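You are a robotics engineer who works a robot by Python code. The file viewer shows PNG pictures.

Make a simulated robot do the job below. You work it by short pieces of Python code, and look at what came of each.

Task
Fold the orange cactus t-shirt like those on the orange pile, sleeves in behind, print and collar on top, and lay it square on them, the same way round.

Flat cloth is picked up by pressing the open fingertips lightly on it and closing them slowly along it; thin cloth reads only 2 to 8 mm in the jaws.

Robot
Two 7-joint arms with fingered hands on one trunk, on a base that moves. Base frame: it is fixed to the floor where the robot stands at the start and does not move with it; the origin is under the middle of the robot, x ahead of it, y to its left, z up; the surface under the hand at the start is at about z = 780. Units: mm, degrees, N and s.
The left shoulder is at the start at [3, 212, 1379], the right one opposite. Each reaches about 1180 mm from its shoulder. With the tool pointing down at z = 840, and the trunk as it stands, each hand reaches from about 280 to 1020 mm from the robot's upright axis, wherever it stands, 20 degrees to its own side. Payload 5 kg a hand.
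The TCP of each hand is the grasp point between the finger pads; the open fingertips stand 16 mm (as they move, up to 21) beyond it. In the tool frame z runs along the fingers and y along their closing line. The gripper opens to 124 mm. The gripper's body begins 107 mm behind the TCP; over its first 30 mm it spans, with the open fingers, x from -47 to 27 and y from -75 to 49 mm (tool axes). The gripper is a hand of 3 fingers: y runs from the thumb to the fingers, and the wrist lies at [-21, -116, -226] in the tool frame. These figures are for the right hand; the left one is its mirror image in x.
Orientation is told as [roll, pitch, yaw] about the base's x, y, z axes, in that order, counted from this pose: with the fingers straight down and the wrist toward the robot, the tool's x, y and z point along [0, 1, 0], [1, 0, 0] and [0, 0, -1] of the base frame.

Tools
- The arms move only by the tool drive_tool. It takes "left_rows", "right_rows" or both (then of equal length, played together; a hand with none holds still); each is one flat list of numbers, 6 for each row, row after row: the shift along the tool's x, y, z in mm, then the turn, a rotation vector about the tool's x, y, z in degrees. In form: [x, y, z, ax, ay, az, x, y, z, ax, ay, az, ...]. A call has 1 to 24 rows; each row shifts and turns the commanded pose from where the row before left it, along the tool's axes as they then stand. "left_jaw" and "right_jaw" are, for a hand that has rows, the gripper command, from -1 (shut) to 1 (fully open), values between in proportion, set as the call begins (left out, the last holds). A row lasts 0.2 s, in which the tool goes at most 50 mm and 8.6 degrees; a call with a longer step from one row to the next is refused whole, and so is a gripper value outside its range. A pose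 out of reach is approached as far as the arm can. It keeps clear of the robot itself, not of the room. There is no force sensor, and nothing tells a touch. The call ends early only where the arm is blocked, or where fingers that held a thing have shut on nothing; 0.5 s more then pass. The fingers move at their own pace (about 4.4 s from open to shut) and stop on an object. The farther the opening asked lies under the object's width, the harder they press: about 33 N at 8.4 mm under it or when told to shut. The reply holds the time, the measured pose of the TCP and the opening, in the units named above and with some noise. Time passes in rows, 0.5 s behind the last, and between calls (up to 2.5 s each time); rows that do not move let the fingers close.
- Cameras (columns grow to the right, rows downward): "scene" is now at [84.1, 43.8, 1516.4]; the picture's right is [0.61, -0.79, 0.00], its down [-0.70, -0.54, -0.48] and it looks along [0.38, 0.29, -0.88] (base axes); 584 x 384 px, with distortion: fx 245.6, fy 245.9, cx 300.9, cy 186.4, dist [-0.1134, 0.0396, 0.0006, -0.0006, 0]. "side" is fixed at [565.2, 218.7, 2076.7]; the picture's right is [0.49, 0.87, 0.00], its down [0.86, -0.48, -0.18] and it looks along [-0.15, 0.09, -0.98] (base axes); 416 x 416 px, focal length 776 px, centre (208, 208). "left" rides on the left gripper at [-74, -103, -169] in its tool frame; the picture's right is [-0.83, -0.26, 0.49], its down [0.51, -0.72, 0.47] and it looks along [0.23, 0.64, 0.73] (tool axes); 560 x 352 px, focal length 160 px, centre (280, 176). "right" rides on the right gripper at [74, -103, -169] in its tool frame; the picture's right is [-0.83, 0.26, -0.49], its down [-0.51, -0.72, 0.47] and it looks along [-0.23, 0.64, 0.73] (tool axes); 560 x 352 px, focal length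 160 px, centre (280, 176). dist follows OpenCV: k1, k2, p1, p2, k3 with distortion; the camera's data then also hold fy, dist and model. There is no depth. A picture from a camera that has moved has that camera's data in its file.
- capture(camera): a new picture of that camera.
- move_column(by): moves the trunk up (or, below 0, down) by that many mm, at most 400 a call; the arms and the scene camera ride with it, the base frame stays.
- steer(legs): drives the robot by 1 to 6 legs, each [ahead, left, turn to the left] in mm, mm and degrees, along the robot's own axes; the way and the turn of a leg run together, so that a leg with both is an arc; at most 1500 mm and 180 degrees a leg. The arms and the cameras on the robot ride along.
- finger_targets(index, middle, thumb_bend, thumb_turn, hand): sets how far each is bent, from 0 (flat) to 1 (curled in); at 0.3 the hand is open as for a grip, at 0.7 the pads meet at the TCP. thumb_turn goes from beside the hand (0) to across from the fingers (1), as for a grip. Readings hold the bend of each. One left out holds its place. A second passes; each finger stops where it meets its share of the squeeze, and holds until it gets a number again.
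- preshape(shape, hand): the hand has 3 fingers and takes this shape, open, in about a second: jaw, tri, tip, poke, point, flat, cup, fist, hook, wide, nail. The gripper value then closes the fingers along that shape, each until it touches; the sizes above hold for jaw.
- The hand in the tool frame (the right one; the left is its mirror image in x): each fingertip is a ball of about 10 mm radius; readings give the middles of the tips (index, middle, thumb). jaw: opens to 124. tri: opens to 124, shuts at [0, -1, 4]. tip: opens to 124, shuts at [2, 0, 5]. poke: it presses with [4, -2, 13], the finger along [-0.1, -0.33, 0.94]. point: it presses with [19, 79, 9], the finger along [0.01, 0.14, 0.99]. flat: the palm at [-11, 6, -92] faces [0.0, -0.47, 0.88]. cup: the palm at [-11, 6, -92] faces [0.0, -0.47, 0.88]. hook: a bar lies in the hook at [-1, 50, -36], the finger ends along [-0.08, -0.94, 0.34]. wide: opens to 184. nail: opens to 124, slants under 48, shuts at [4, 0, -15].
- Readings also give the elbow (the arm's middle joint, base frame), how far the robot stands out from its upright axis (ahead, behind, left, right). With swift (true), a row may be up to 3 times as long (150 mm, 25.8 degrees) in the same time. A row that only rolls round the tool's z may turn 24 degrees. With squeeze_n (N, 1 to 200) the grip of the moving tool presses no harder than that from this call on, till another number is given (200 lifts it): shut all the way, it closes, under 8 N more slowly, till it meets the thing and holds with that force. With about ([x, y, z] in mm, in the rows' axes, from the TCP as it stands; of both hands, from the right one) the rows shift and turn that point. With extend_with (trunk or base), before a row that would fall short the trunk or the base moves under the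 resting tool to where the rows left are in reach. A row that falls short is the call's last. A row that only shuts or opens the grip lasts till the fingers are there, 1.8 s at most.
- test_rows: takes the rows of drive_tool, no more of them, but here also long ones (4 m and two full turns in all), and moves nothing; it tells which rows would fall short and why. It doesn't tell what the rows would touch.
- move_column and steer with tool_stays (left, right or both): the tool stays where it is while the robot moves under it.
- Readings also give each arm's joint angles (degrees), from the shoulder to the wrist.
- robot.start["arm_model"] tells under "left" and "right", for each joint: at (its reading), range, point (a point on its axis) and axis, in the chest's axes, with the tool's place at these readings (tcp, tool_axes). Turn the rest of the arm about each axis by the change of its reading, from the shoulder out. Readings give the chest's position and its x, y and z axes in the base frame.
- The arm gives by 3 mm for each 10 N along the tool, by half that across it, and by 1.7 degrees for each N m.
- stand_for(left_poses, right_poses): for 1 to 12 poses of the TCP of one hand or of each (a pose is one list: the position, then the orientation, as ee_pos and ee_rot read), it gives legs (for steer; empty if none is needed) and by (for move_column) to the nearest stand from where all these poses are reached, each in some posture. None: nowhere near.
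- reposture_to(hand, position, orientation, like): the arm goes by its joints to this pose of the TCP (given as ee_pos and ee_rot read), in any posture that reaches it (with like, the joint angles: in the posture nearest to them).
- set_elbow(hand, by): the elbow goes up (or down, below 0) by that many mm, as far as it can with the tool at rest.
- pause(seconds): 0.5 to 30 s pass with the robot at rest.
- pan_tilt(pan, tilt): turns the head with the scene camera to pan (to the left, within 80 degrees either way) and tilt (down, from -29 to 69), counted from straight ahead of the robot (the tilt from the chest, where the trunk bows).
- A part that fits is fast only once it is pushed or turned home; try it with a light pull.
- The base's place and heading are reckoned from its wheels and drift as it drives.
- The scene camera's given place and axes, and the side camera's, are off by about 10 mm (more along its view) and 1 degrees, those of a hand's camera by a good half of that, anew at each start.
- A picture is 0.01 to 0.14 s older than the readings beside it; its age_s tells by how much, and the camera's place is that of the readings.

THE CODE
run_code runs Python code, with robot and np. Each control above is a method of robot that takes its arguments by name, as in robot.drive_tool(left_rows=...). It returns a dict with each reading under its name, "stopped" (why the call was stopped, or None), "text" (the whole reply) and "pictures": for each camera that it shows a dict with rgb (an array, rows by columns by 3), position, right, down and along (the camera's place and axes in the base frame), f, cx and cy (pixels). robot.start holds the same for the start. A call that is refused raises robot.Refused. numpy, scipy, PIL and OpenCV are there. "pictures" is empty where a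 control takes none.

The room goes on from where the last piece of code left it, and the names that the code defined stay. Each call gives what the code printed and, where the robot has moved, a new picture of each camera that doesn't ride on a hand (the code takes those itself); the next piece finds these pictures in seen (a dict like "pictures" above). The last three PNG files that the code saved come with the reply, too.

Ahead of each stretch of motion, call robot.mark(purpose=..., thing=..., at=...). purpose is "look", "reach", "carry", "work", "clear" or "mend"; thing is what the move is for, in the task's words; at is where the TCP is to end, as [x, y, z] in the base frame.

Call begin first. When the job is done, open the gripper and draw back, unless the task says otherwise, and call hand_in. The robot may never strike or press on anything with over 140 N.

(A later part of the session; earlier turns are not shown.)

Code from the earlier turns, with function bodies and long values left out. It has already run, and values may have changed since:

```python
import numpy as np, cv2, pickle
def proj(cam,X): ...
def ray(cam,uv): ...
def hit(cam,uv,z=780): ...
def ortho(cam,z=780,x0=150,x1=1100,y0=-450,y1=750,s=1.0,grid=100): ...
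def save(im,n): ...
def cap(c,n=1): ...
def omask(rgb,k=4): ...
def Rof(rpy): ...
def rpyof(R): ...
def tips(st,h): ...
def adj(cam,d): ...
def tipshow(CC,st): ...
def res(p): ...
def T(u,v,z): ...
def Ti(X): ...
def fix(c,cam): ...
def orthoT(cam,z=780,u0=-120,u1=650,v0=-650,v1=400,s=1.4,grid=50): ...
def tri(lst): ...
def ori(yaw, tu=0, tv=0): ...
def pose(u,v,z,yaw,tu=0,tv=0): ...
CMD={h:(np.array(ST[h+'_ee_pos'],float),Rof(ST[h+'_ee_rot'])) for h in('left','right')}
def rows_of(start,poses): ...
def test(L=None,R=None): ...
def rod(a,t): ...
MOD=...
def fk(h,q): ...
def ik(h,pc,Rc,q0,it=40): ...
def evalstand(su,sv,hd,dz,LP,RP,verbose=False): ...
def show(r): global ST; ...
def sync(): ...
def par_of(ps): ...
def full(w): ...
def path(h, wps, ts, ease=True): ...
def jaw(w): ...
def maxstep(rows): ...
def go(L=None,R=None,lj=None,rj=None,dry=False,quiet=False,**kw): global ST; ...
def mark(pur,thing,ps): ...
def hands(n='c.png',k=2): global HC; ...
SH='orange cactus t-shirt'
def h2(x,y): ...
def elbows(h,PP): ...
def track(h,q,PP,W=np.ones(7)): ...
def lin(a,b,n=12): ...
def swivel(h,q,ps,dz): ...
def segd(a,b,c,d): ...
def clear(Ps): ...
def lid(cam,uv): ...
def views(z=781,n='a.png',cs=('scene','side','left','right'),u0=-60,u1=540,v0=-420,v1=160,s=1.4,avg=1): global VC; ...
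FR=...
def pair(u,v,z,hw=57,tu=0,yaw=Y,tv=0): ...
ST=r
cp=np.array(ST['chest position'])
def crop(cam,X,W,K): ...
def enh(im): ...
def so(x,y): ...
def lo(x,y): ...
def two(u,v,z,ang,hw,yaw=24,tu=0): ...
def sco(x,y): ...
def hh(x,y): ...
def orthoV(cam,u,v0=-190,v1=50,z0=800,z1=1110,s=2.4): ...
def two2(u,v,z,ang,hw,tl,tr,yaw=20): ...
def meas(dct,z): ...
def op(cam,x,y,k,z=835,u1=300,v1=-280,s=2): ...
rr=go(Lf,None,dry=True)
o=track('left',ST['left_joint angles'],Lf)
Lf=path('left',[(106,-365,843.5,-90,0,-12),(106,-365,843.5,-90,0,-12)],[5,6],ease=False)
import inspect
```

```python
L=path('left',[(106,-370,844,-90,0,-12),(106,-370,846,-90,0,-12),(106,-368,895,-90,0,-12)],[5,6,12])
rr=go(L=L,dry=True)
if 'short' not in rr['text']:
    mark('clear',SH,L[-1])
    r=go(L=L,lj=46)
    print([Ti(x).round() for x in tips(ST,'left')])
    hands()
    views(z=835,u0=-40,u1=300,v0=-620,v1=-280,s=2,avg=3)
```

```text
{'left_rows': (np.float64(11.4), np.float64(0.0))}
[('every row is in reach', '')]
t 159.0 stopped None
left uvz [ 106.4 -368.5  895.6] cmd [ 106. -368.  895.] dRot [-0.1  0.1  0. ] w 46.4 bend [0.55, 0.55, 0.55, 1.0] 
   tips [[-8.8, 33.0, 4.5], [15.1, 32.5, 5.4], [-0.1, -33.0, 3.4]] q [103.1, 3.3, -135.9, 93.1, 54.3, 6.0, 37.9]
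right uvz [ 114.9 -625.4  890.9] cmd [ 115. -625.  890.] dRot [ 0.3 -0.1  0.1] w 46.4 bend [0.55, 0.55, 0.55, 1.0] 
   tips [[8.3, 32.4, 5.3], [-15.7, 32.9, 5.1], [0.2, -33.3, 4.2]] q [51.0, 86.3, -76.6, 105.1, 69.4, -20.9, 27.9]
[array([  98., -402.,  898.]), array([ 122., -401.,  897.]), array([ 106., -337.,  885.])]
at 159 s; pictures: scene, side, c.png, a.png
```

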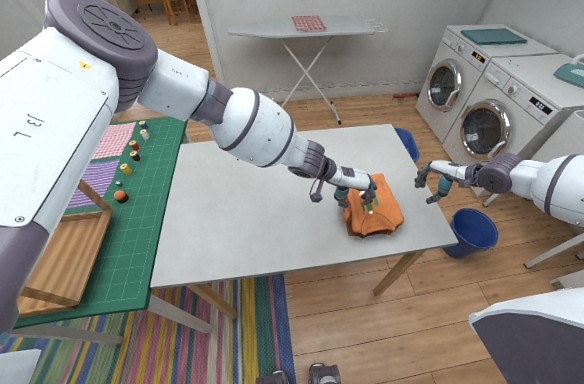

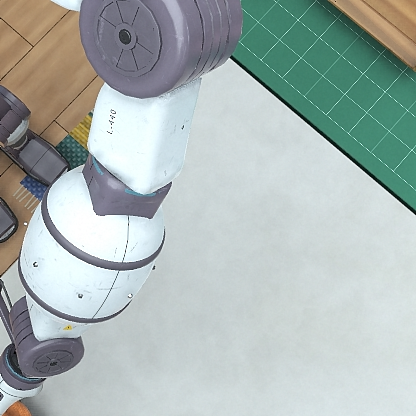

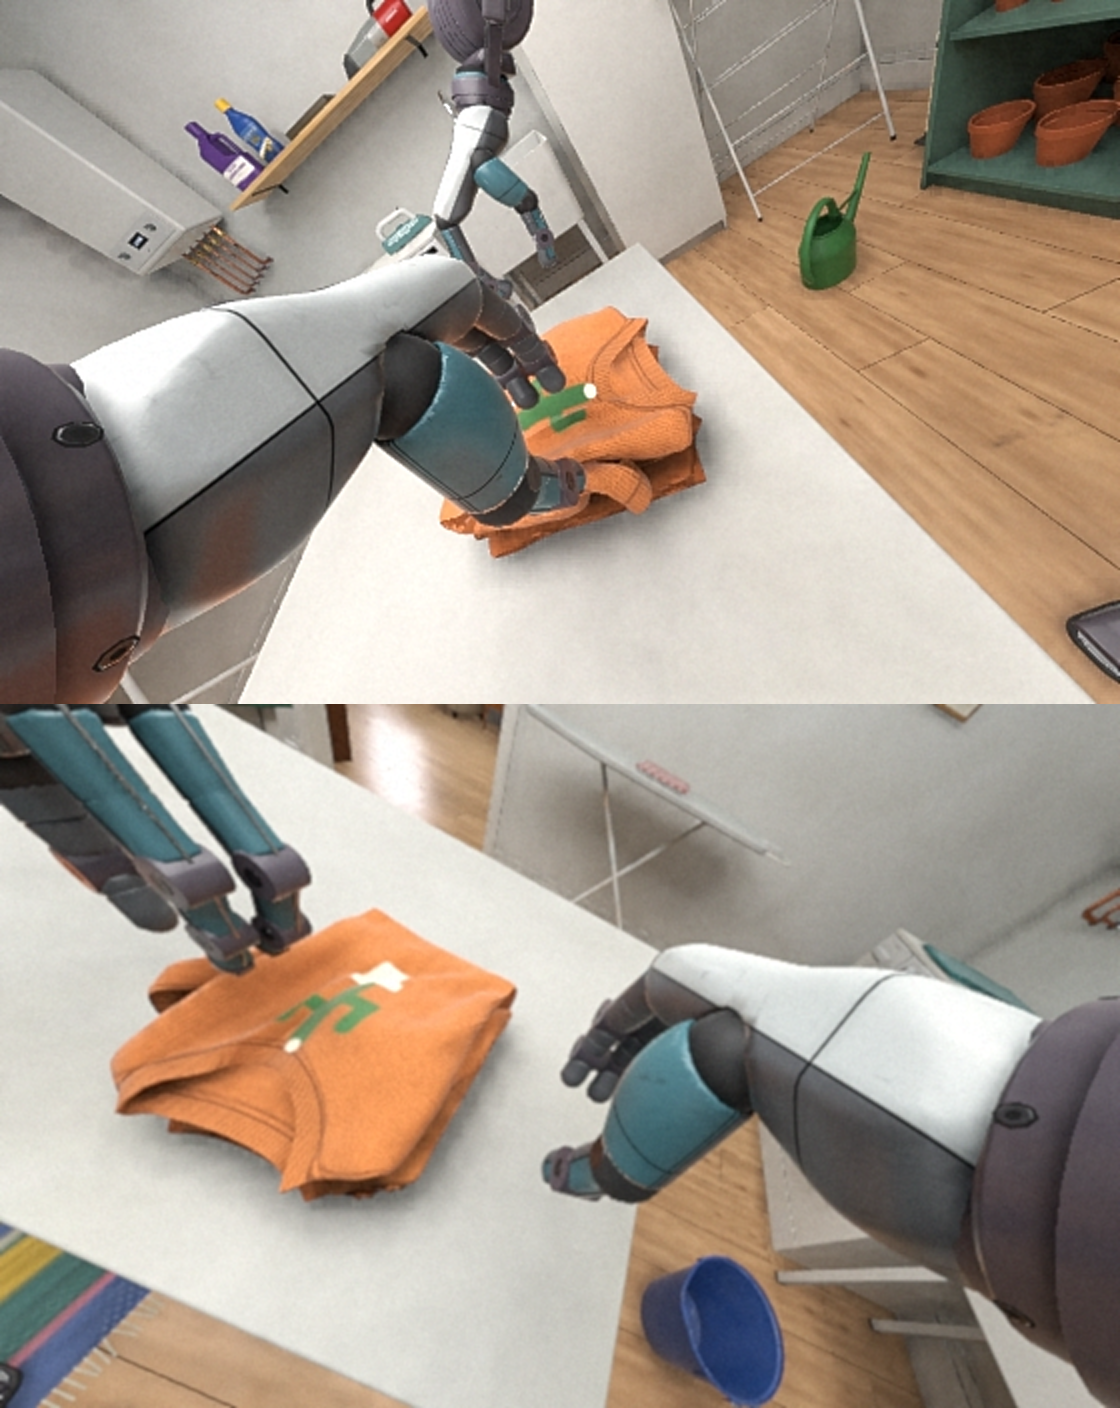

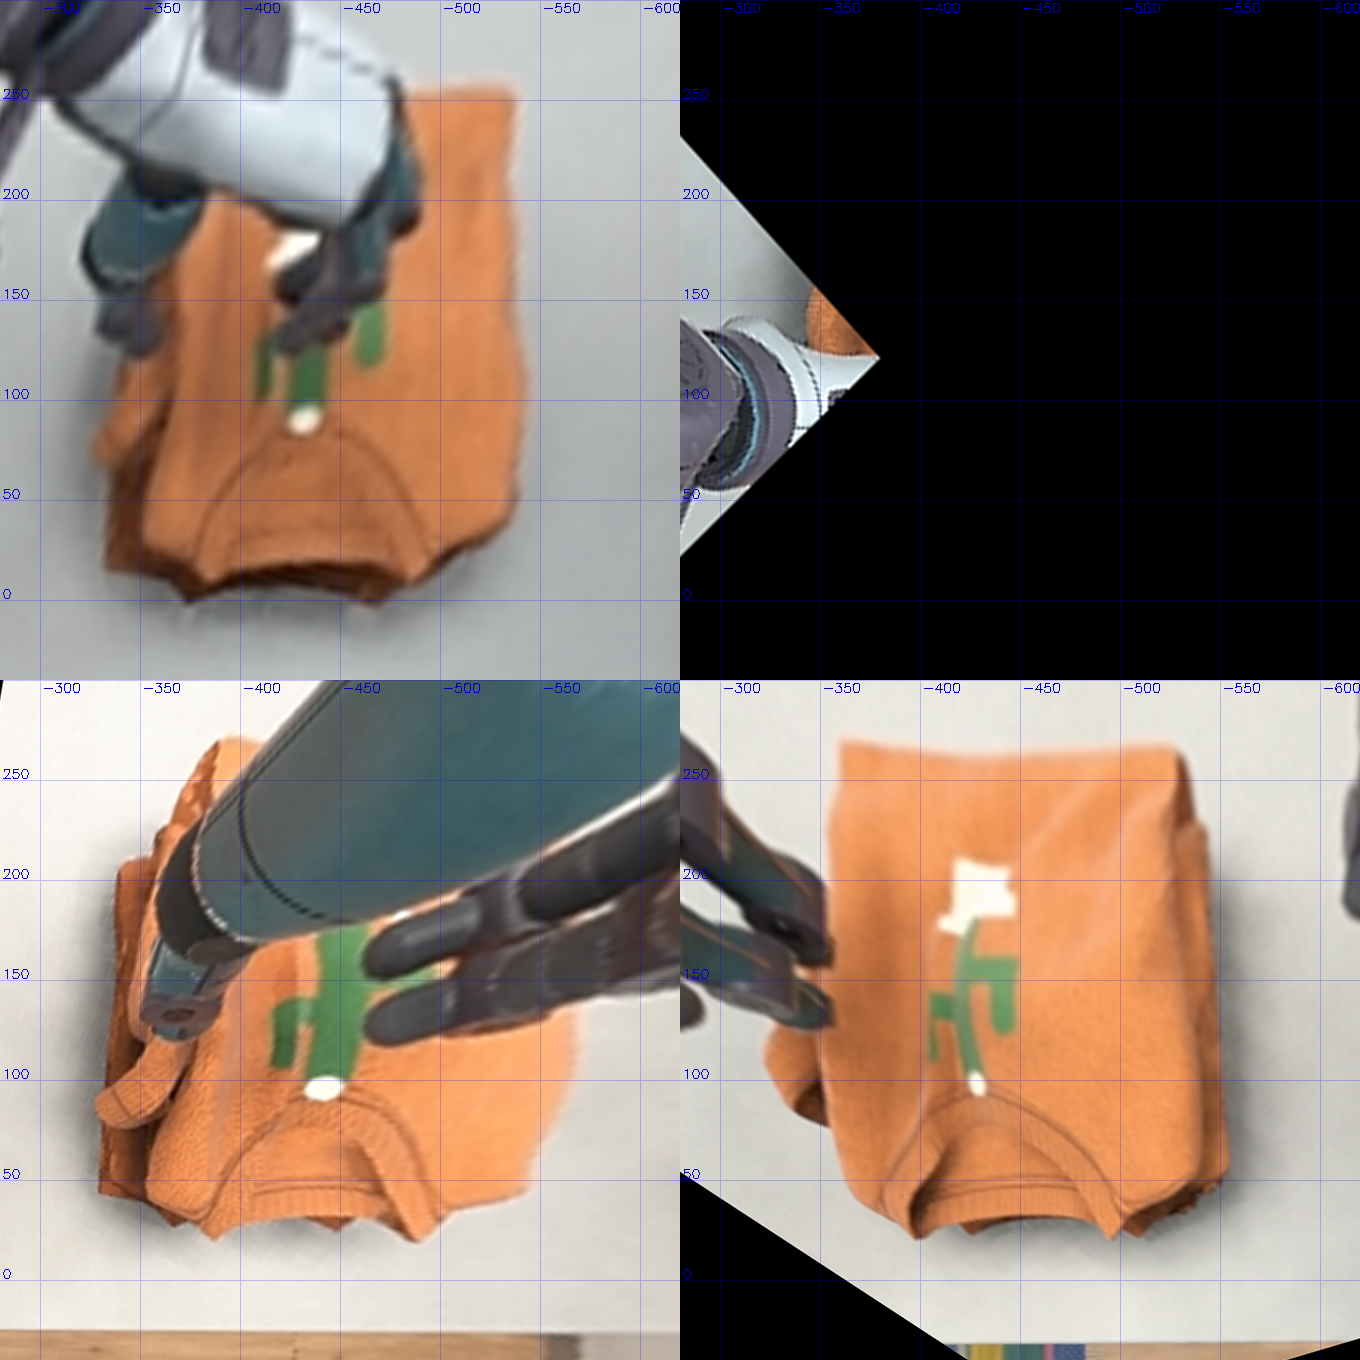

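```python
VC={c:fix(c,cap(c,6)) for c in ('scene','side','left','right')}
X=T(110,-350,835)
a=[enh(crop(VC['left'],X,45,8)) if False else crop(VC['left'],X,45,8),crop(VC['right'],X,30,12),crop(VC['scene'],X,22.5,16),crop(VC['side'],X,45,8)]
save(np.vstack([np.hstack(a[:2]),np.hstack(a[2:])]),'b.png')
for c in VC: print(c,Ti(VC[c]['position']).round(),proj(VC[c],X).round(1))
```

```text
scene [-318. -126. 1549.] [346.6 210.6]
side [ 300.  -87. 2074.] [  8.5 396.3]
left [  32. -238. 1039.] [300.9 246.1]
right [   5. -589. 1066.] [103.6 139.9]
at 159 s; pictures: b.png
```

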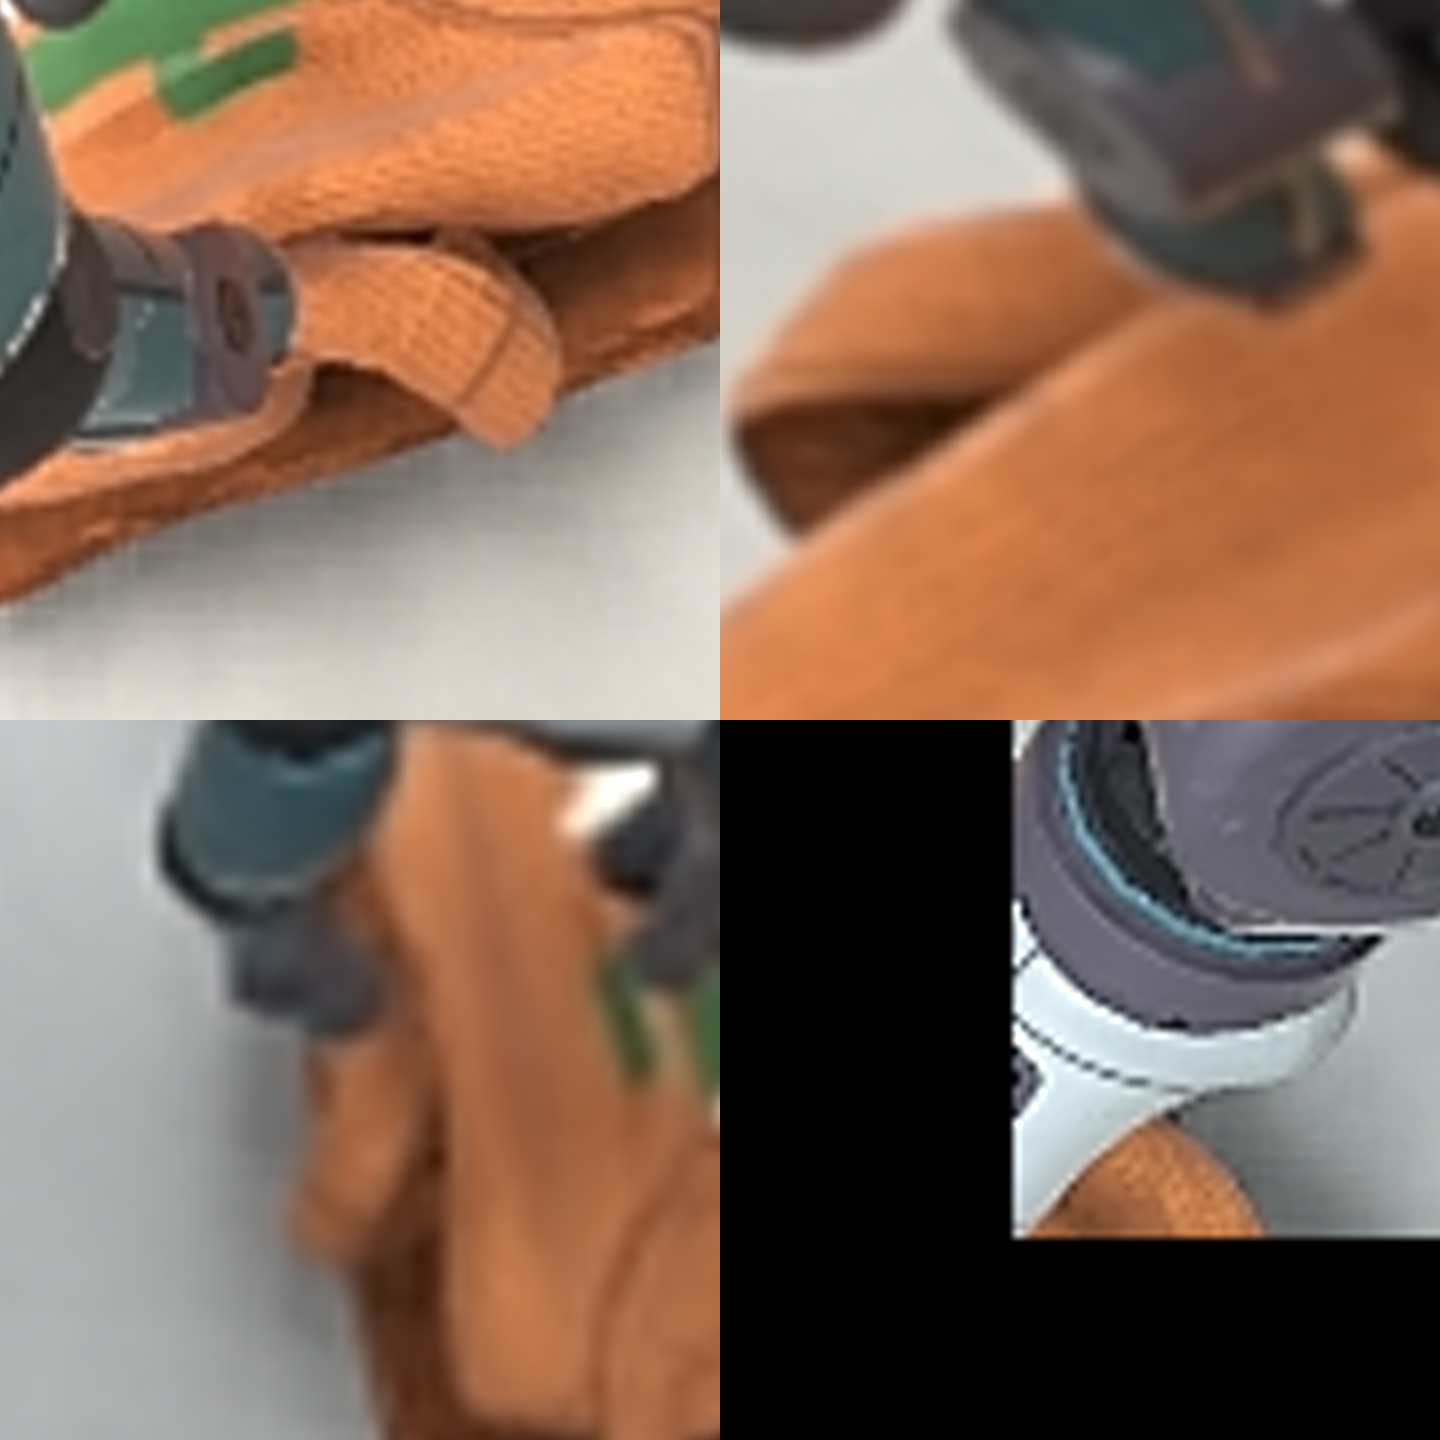

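```python
X0=T(110,-350,835)
def cp_(c,x,y,K): return proj(VC[c],X0)-.5+(np.array([x,y])-360)/K
def t3(nm,lst):
    l=[(VC[c],cp_(c,x,y,K)) for c,x,y,K in lst]; X=tri(l); print(nm,Ti(X).round(),[(proj(c_,X)-.5-q_).round(1).tolist() for c_,q_ in l])
t3('tip LS',[('left',500,450,8),('scene',300,520,16)])
t3('tip LSR',[('left',500,450,8),('scene',300,520,16),('right',15,415,12)])
t3('tip LR',[('left',500,450,8),('right',15,415,12)])
t3('tip2 LR',[('left',560,380,8),('right',15,415,12)])
cs,cl,cr=VC['scene'],VC['left'],VC['right']
def op2(cam,x,y,ox,oy): return proj(cam,T(300-(y-oy)/2,-280-(x-ox)/2,835))-.5
for nm,(s_,l_,r_) in dict(dot=((303,420),(324,1088),(977,1084)),colL=((208,584),(215,1240),(917,1240)),colR=((412,584),(420,1242),(1112,1240)),farL=(None,(222,738),(842,738)),farR=((515,88),None,(1178,745)),shL=((145,545),(148,1195),(850,1175)),shR=((510,522),(527,1190),(1195,1190))).items():
    l=[(c_,op2(c_,*q,*o)) for c_,q,o in ((cs,s_,(0,0)),(cl,l_,(0,680)),(cr,r_,(680,680))) if q]
    X=tri(l); print(nm,Ti(X).round(),[(proj(c_,X)-.5-q_).round(1).tolist() for c_,q_ in l])
```

```text
tip LS [ 103. -345.  786.] [[2.2, 1.9], [0.8, -0.8]]
tip LSR [  87. -330.  826.] [[4.8, -1.1], [-0.6, -2.3], [0.7, 1.8]]
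tip LR [  90. -329.  829.] [[1.8, -0.4], [1.7, -1.3]]
tip2 LR [  82. -335.  833.] [[-2.9, 0.7], [-2.9, 1.9]]
dot [  93. -433.  840.] [[0.4, -1.5], [1.3, 1.1], [-1.8, 1.7]]
colL [  18. -391.  824.] [[0.5, -1.5], [2.2, 1.6], [-1.9, 2.3]]
colR [  17. -493.  828.] [[0.4, -1.7], [1.6, 1.2], [-2.2, 2.8]]
farL [ 251. -378.  852.] [[-0.1, 0.0], [-0.0, 0.0]]
farR [ 249. -532.  848.] [[0.2, -0.7], [-0.9, 1.0]]
shL [  44. -358.  823.] [[-0.3, -3.0], [0.1, 1.9], [-6.9, 7.5]]
shR [  43. -538.  836.] [[0.3, -1.3], [1.3, 0.6], [-1.0, 1.3]]
at 159 s; pictures: none, as the robot has not moved
```

```python
def th(u,v,z,tv=-25,half=55):
    a=np.radians(-tv); return (u,v-(half*np.cos(a)-3*np.sin(a)),z+(half*np.sin(a)+3*np.cos(a)),-90,0,tv)
L=path('left',[th(100,-308,860),th(98,-310,831),th(96,-330,828),th(94,-352,827)],[7,11,14,19])
tr=track('left',ST['left_joint angles'],L); print(tr[-1][0].round(),tr[-1][1][3].round(),min(clear(p) for q,p in tr))
rr=go(L=L,dry=True)
if 'short' not in rr['text']:
    mark('work',SH,L[-1])
    r=go(L=L,lj=90)
    print([Ti(x).round() for x in tips(ST,'left')])
    hands()
    views(z=835,u0=-40,u1=300,v0=-620,v1=-280,s=2,avg=3)
```

```text
[  86.   10. -124.   88.   49.    9.   27.] [  50.  150. 1272.] 280.25776850873063
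{'left_rows': (np.float64(9.3), np.float64(2.8))}
[('every row is in reach', '')]
t 163.4 stopped None
left uvz [  94.3 -401.5  853.4] cmd [  94.  -400.6  853. ] dRot [ 0.2 -0.1  0.1] w 87.6 bend [0.42, 0.41, 0.42, 0.99] 
   tips [[-8.6, 53.7, 4.6], [15.5, 54.0, 4.6], [1.4, -55.8, 2.9]] q [86.4, 9.9, -124.0, 88.2, 48.3, 8.4, 27.7]
right uvz [ 115.  -625.3  891. ] cmd [ 115. -625.  890.] dRot [ 0.3 -0.1  0.1] w 46.4 bend [0.55, 0.55, 0.55, 1.0] 
   tips [[8.3, 32.4, 5.3], [-15.7, 32.9, 5.1], [0.2, -33.3, 4.2]] q [51.0, 86.3, -76.6, 105.1, 69.4, -21.0, 27.9]
[array([  86., -452.,  872.]), array([ 110., -452.,  872.]), array([  96., -352.,  827.])]
at 163 s; pictures: scene, side, c.png, a.png
```

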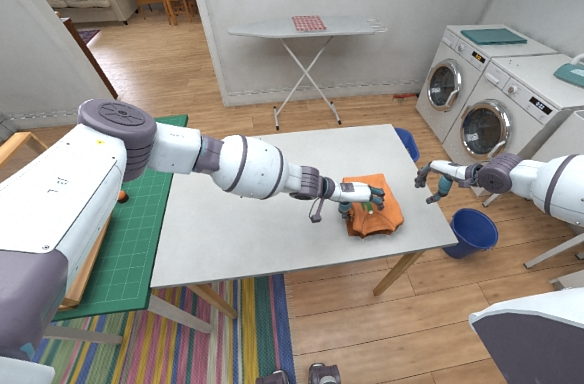

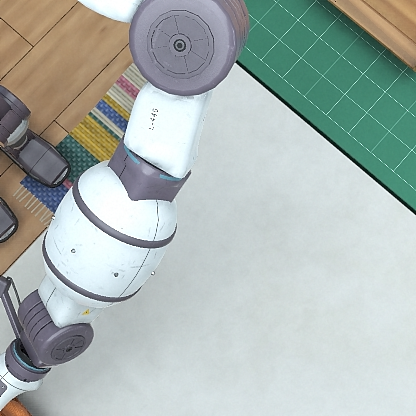

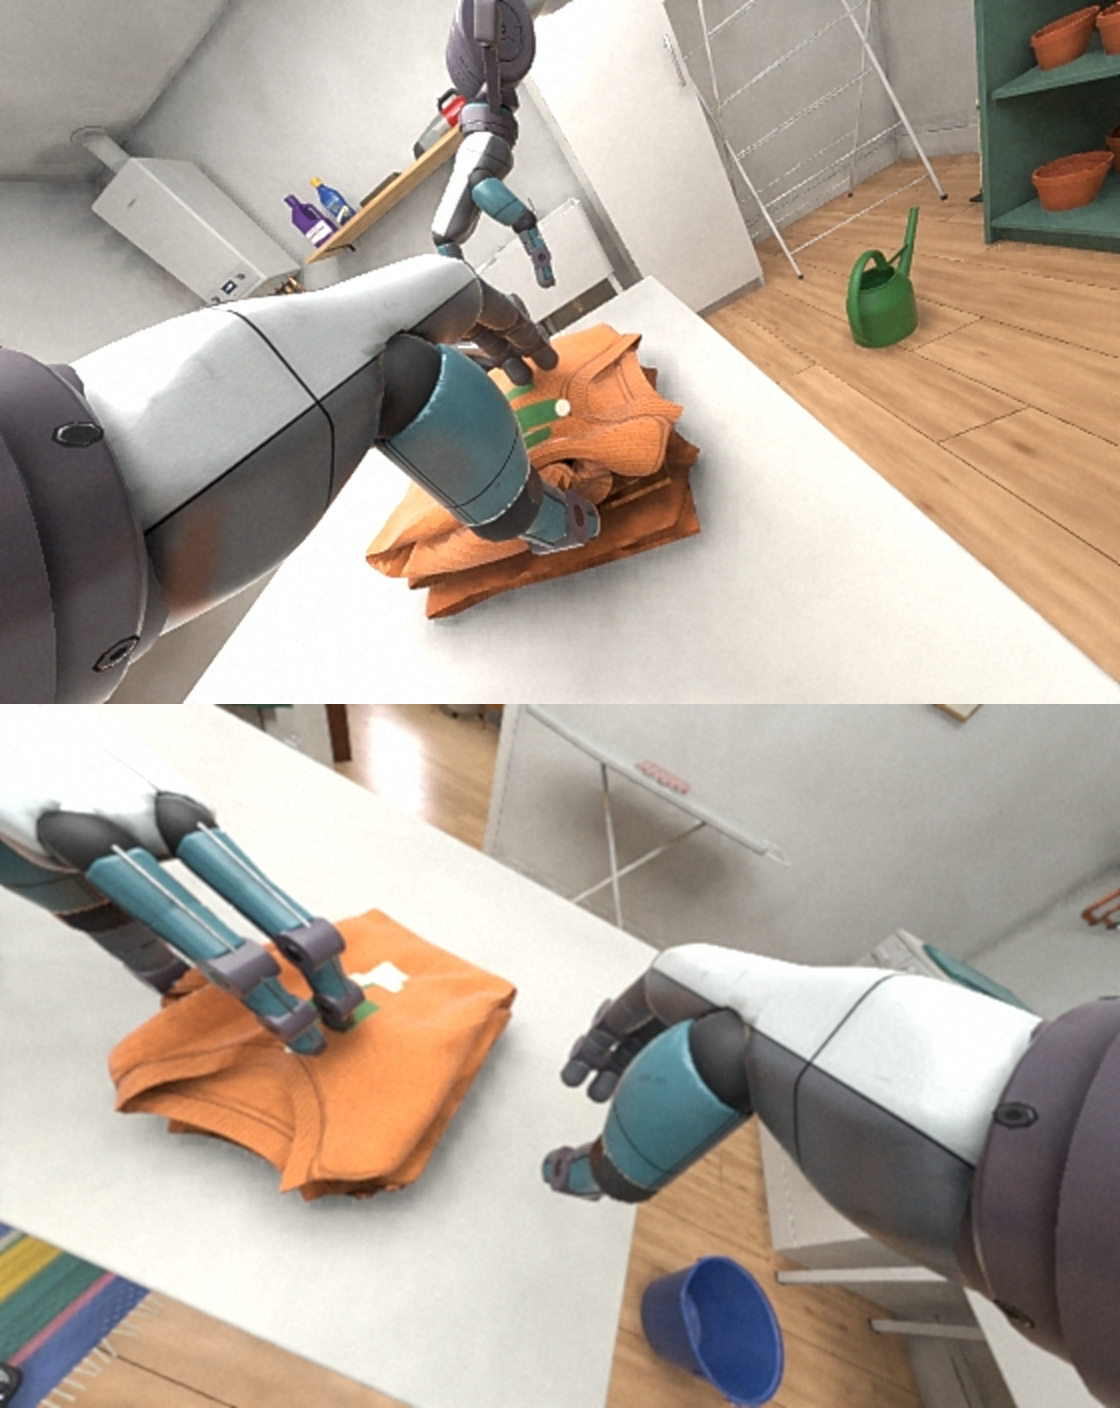

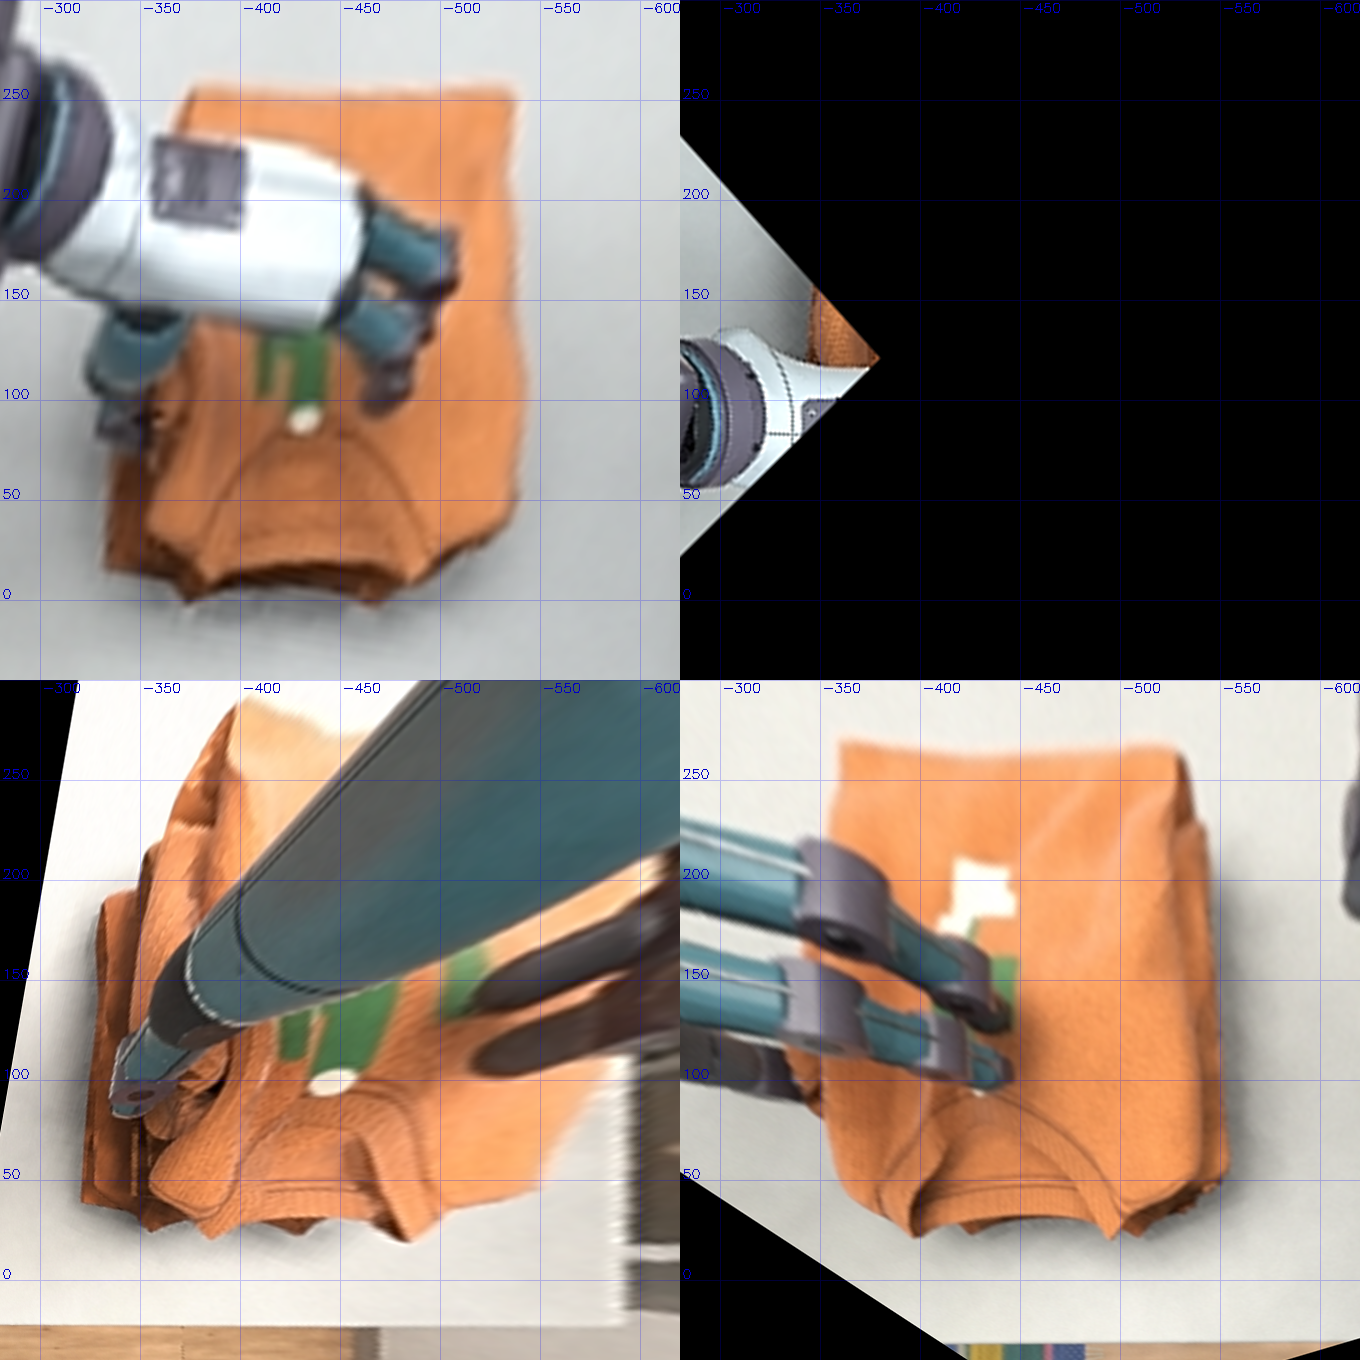

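```python
L=path('left',[th(93,-361,827),th(93,-361,827),th(96,-325,829),th(98,-295,870)],[3,4,9,14])
rr=go(L=L,dry=True)
if 'short' not in rr['text']:
    mark('work',SH,L[-1])
    r=go(L=L)
    print([Ti(x).round() for x in tips(ST,'left')])
    hands()
    views(z=835,u0=-40,u1=300,v0=-620,v1=-280,s=2,avg=3)
```

```text
{'left_rows': (np.float64(14.0), np.float64(0.0))}
[('every row is in reach', '')]
t 166.7 stopped None
left uvz [  98.9 -343.8  896.6] cmd [  98.  -343.6  896. ] dRot [ 0.2 -0.2  0.1] w 86.4 bend [0.42, 0.41, 0.43, 0.99] 
   tips [[-8.6, 53.7, 4.6], [15.5, 54.0, 4.6], [1.0, -55.4, 3.5]] q [92.0, 16.4, -125.7, 95.9, 47.5, 9.2, 29.3]
right uvz [ 114.9 -625.4  890.9] cmd [ 115. -625.  890.] dRot [ 0.3 -0.1  0.1] w 46.4 bend [0.55, 0.55, 0.55, 1.0] 
   tips [[8.3, 32.4, 5.3], [-15.7, 32.9, 5.1], [0.2, -33.3, 4.2]] q [51.0, 86.3, -76.6, 105.1, 69.4, -20.9, 27.9]
[array([  90., -395.,  915.]), array([ 114., -395.,  915.]), array([ 100., -295.,  870.])]
at 167 s; pictures: scene, side, c.png, a.png
```

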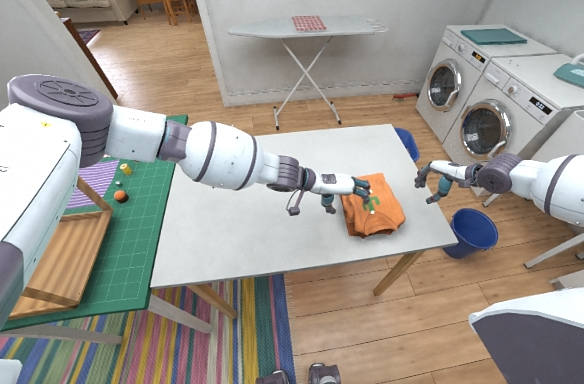

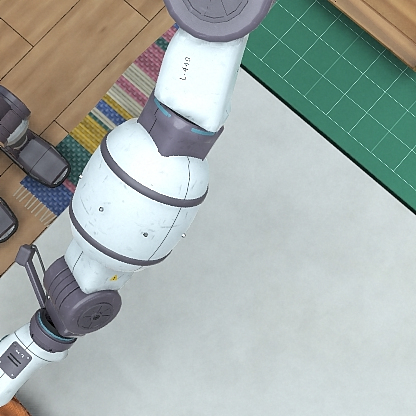

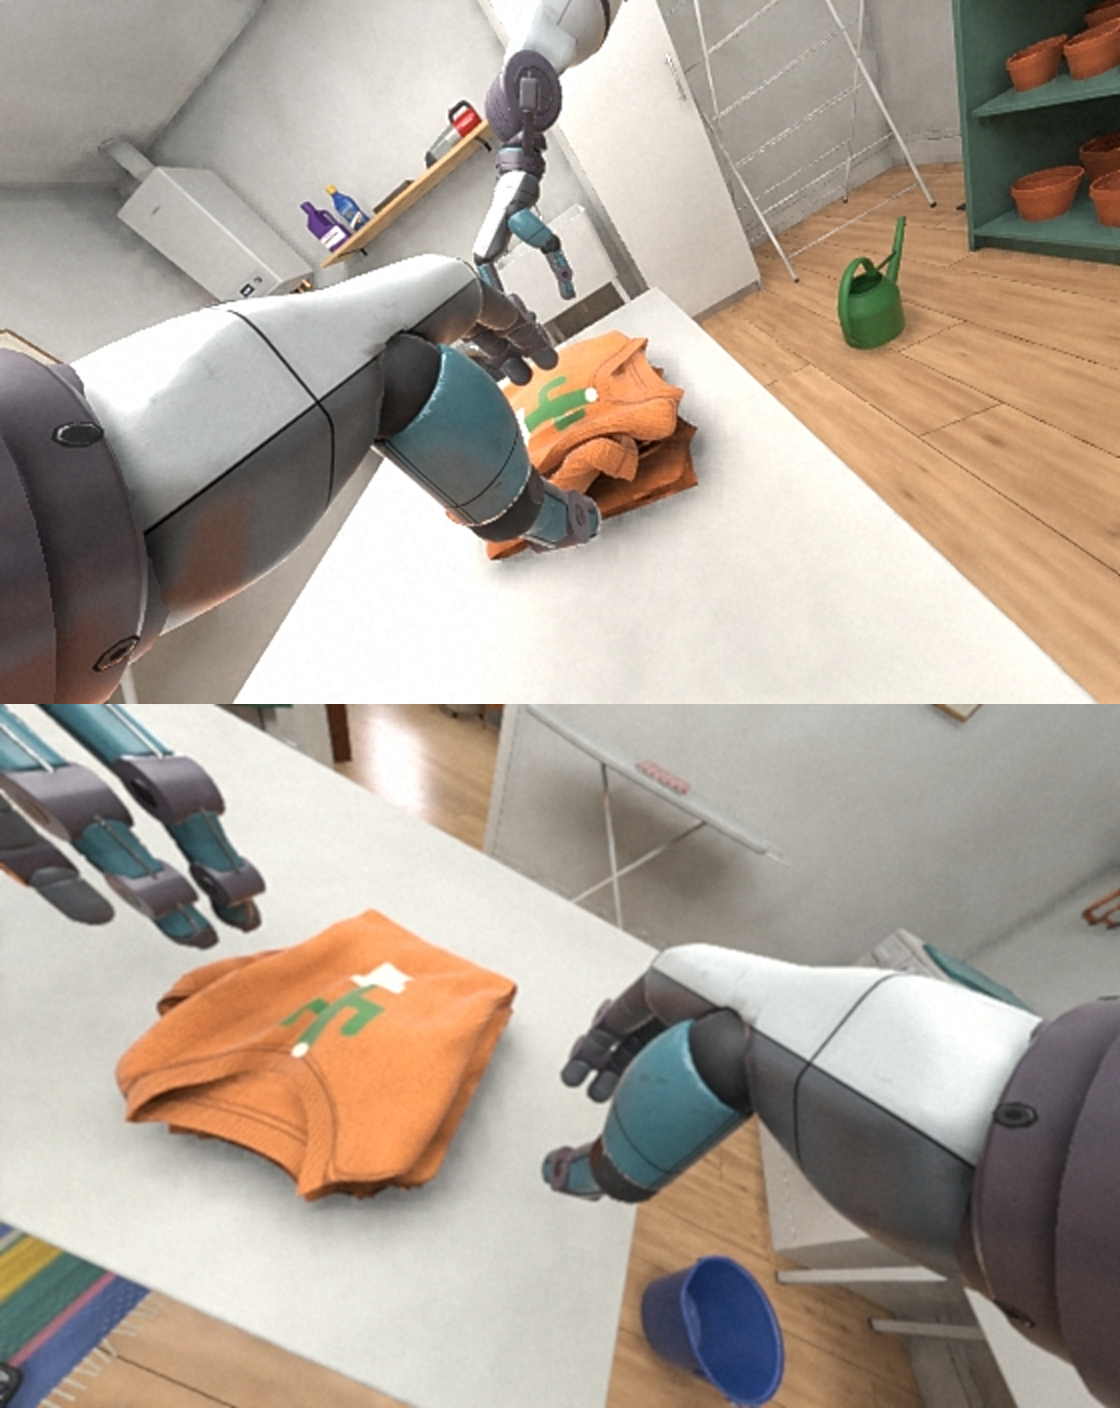

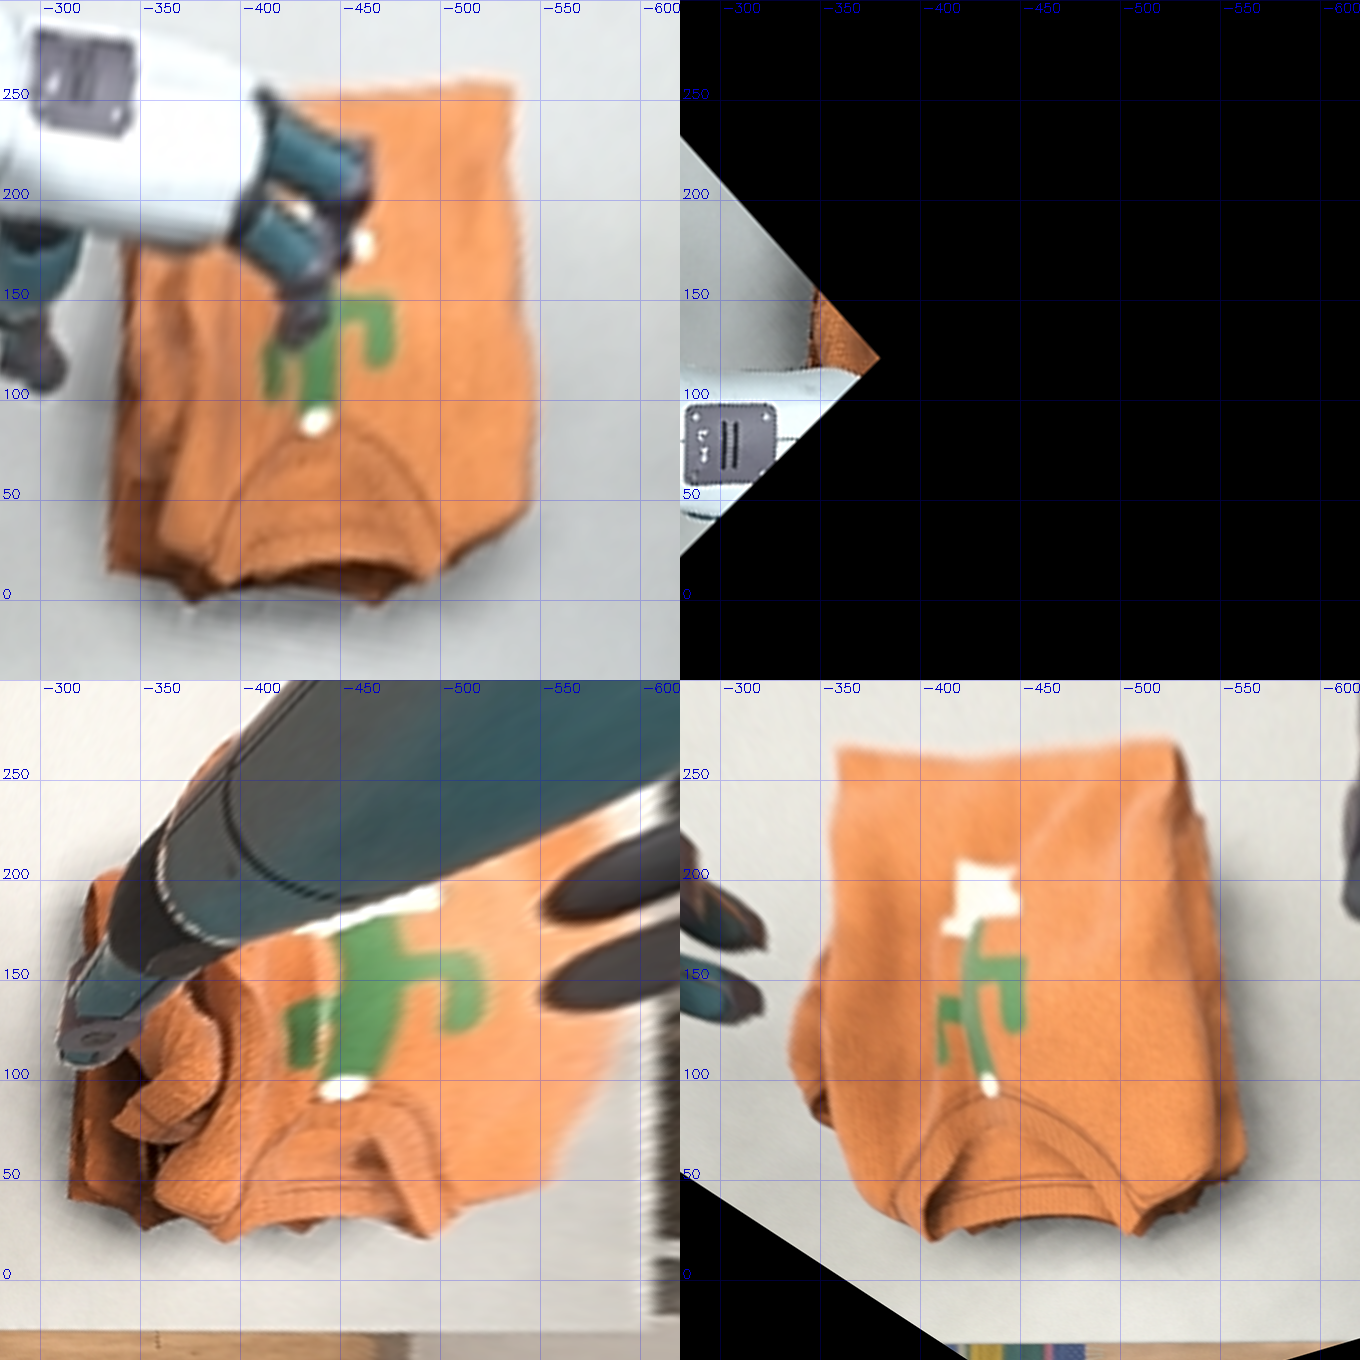

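```python
s0=robot.start['pictures']['scene']['rgb']
save(cv2.resize(s0,None,fx=2.5,fy=2.5,interpolation=cv2.INTER_CUBIC),'b.png')
print(MOD['left']['rng'].T); print(FR)
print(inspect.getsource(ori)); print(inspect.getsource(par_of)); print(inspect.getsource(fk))
q=ST['left_joint angles']; print(track('left',q,[CMD['left']])[0][1].round())
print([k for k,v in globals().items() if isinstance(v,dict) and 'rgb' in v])
print(cp,ST['chest position'])
```

```text
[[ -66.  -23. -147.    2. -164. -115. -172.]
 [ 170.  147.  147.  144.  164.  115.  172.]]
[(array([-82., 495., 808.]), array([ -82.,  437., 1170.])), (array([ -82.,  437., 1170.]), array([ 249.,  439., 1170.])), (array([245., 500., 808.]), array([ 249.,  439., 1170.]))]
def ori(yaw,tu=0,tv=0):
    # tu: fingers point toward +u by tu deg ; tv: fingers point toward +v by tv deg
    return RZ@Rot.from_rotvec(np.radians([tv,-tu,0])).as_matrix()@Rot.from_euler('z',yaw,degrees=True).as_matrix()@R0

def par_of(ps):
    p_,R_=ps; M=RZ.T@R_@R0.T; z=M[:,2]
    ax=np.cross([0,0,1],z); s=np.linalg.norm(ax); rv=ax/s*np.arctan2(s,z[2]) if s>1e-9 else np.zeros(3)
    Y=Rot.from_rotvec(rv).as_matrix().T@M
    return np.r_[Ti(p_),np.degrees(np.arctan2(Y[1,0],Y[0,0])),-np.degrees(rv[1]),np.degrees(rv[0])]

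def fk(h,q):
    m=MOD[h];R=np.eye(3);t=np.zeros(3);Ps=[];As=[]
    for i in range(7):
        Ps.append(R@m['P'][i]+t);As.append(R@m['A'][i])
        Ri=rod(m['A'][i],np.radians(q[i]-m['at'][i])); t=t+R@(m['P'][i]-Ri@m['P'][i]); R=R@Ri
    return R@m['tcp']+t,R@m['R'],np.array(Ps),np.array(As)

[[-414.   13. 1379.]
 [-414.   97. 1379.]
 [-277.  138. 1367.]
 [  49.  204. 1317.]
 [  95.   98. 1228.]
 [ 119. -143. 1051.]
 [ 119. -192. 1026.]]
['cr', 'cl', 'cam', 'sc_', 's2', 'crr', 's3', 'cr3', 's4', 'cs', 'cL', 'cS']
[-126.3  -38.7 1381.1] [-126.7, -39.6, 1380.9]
at 167 s; pictures: b.png
```

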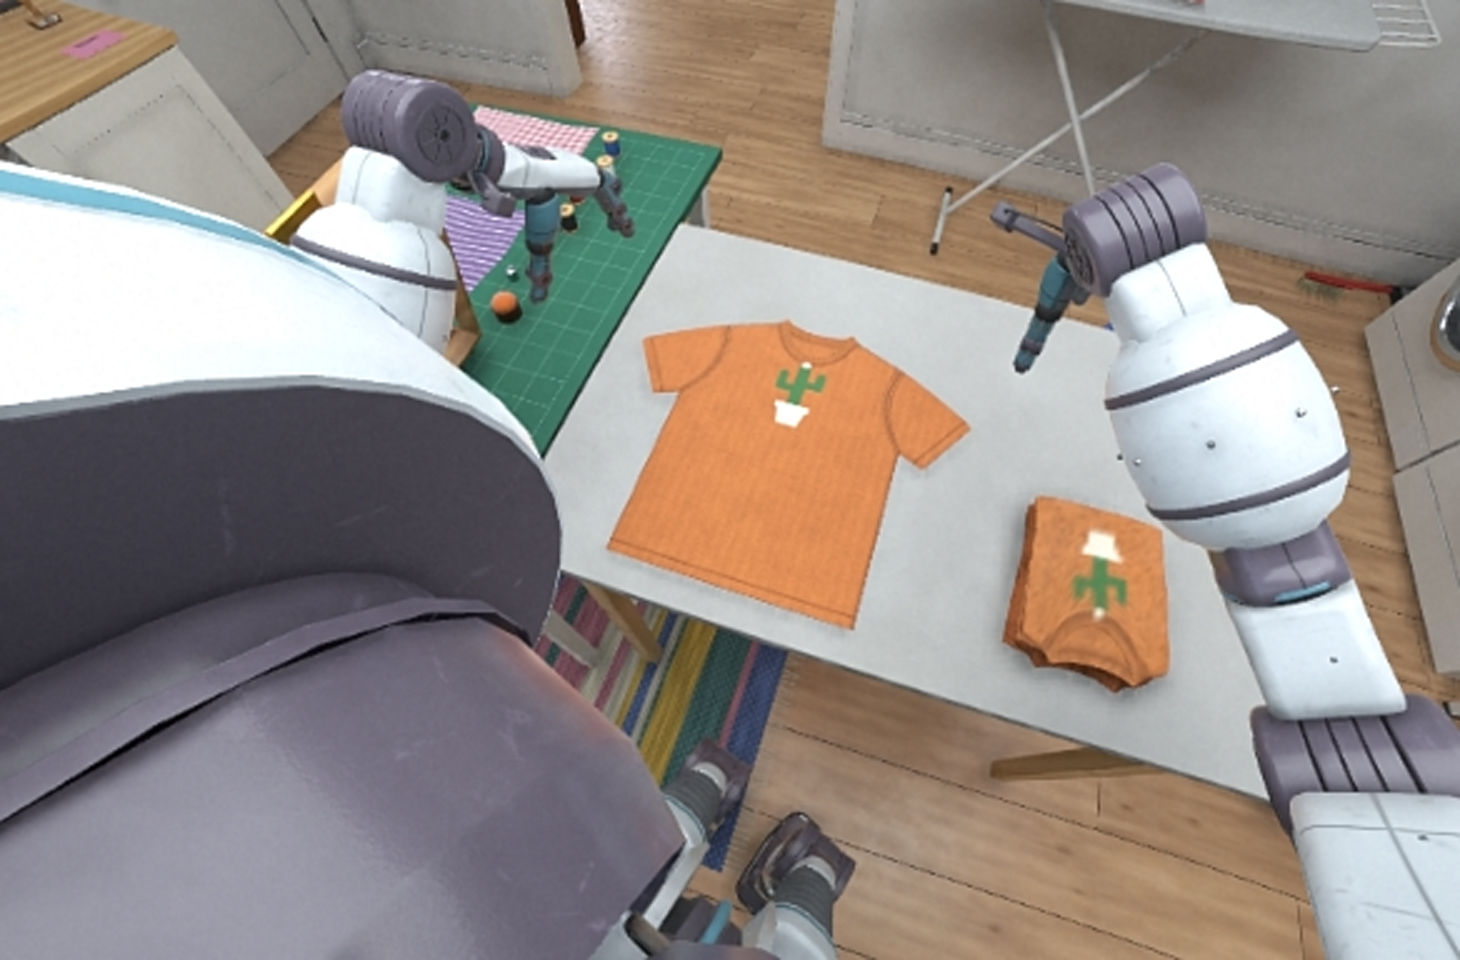

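```python
ims=[]
for k in ['cam','sc_','s2','s3','s4','cS']:
    c=globals()[k]; im=c['rgb']
    if im.shape[:2]!=(384,584): print(k,im.shape); continue
    print(k,Ti(c['position']).round(),np.round(c['along'],2))
    im=cv2.resize(im[60:360,0:240],None,fx=2.2,fy=2.2,interpolation=cv2.INTER_CUBIC).copy()
    cv2.putText(im,k,(5,25),0,1,(255,0,0),2); ims.append(im)
while len(ims)<6: ims.append(np.zeros_like(ims[0]))
save(np.vstack([np.hstack(ims[:3]),np.hstack(ims[3:6])]),'b.png')
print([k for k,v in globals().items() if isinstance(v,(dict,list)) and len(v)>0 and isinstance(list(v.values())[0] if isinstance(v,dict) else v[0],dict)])
```

```text
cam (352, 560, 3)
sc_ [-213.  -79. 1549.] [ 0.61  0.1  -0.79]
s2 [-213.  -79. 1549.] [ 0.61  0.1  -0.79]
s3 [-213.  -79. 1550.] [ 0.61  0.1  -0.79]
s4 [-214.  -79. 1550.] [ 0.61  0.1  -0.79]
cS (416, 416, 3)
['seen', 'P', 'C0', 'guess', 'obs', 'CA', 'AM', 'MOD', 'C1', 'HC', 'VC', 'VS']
at 167 s; pictures: b.png
```

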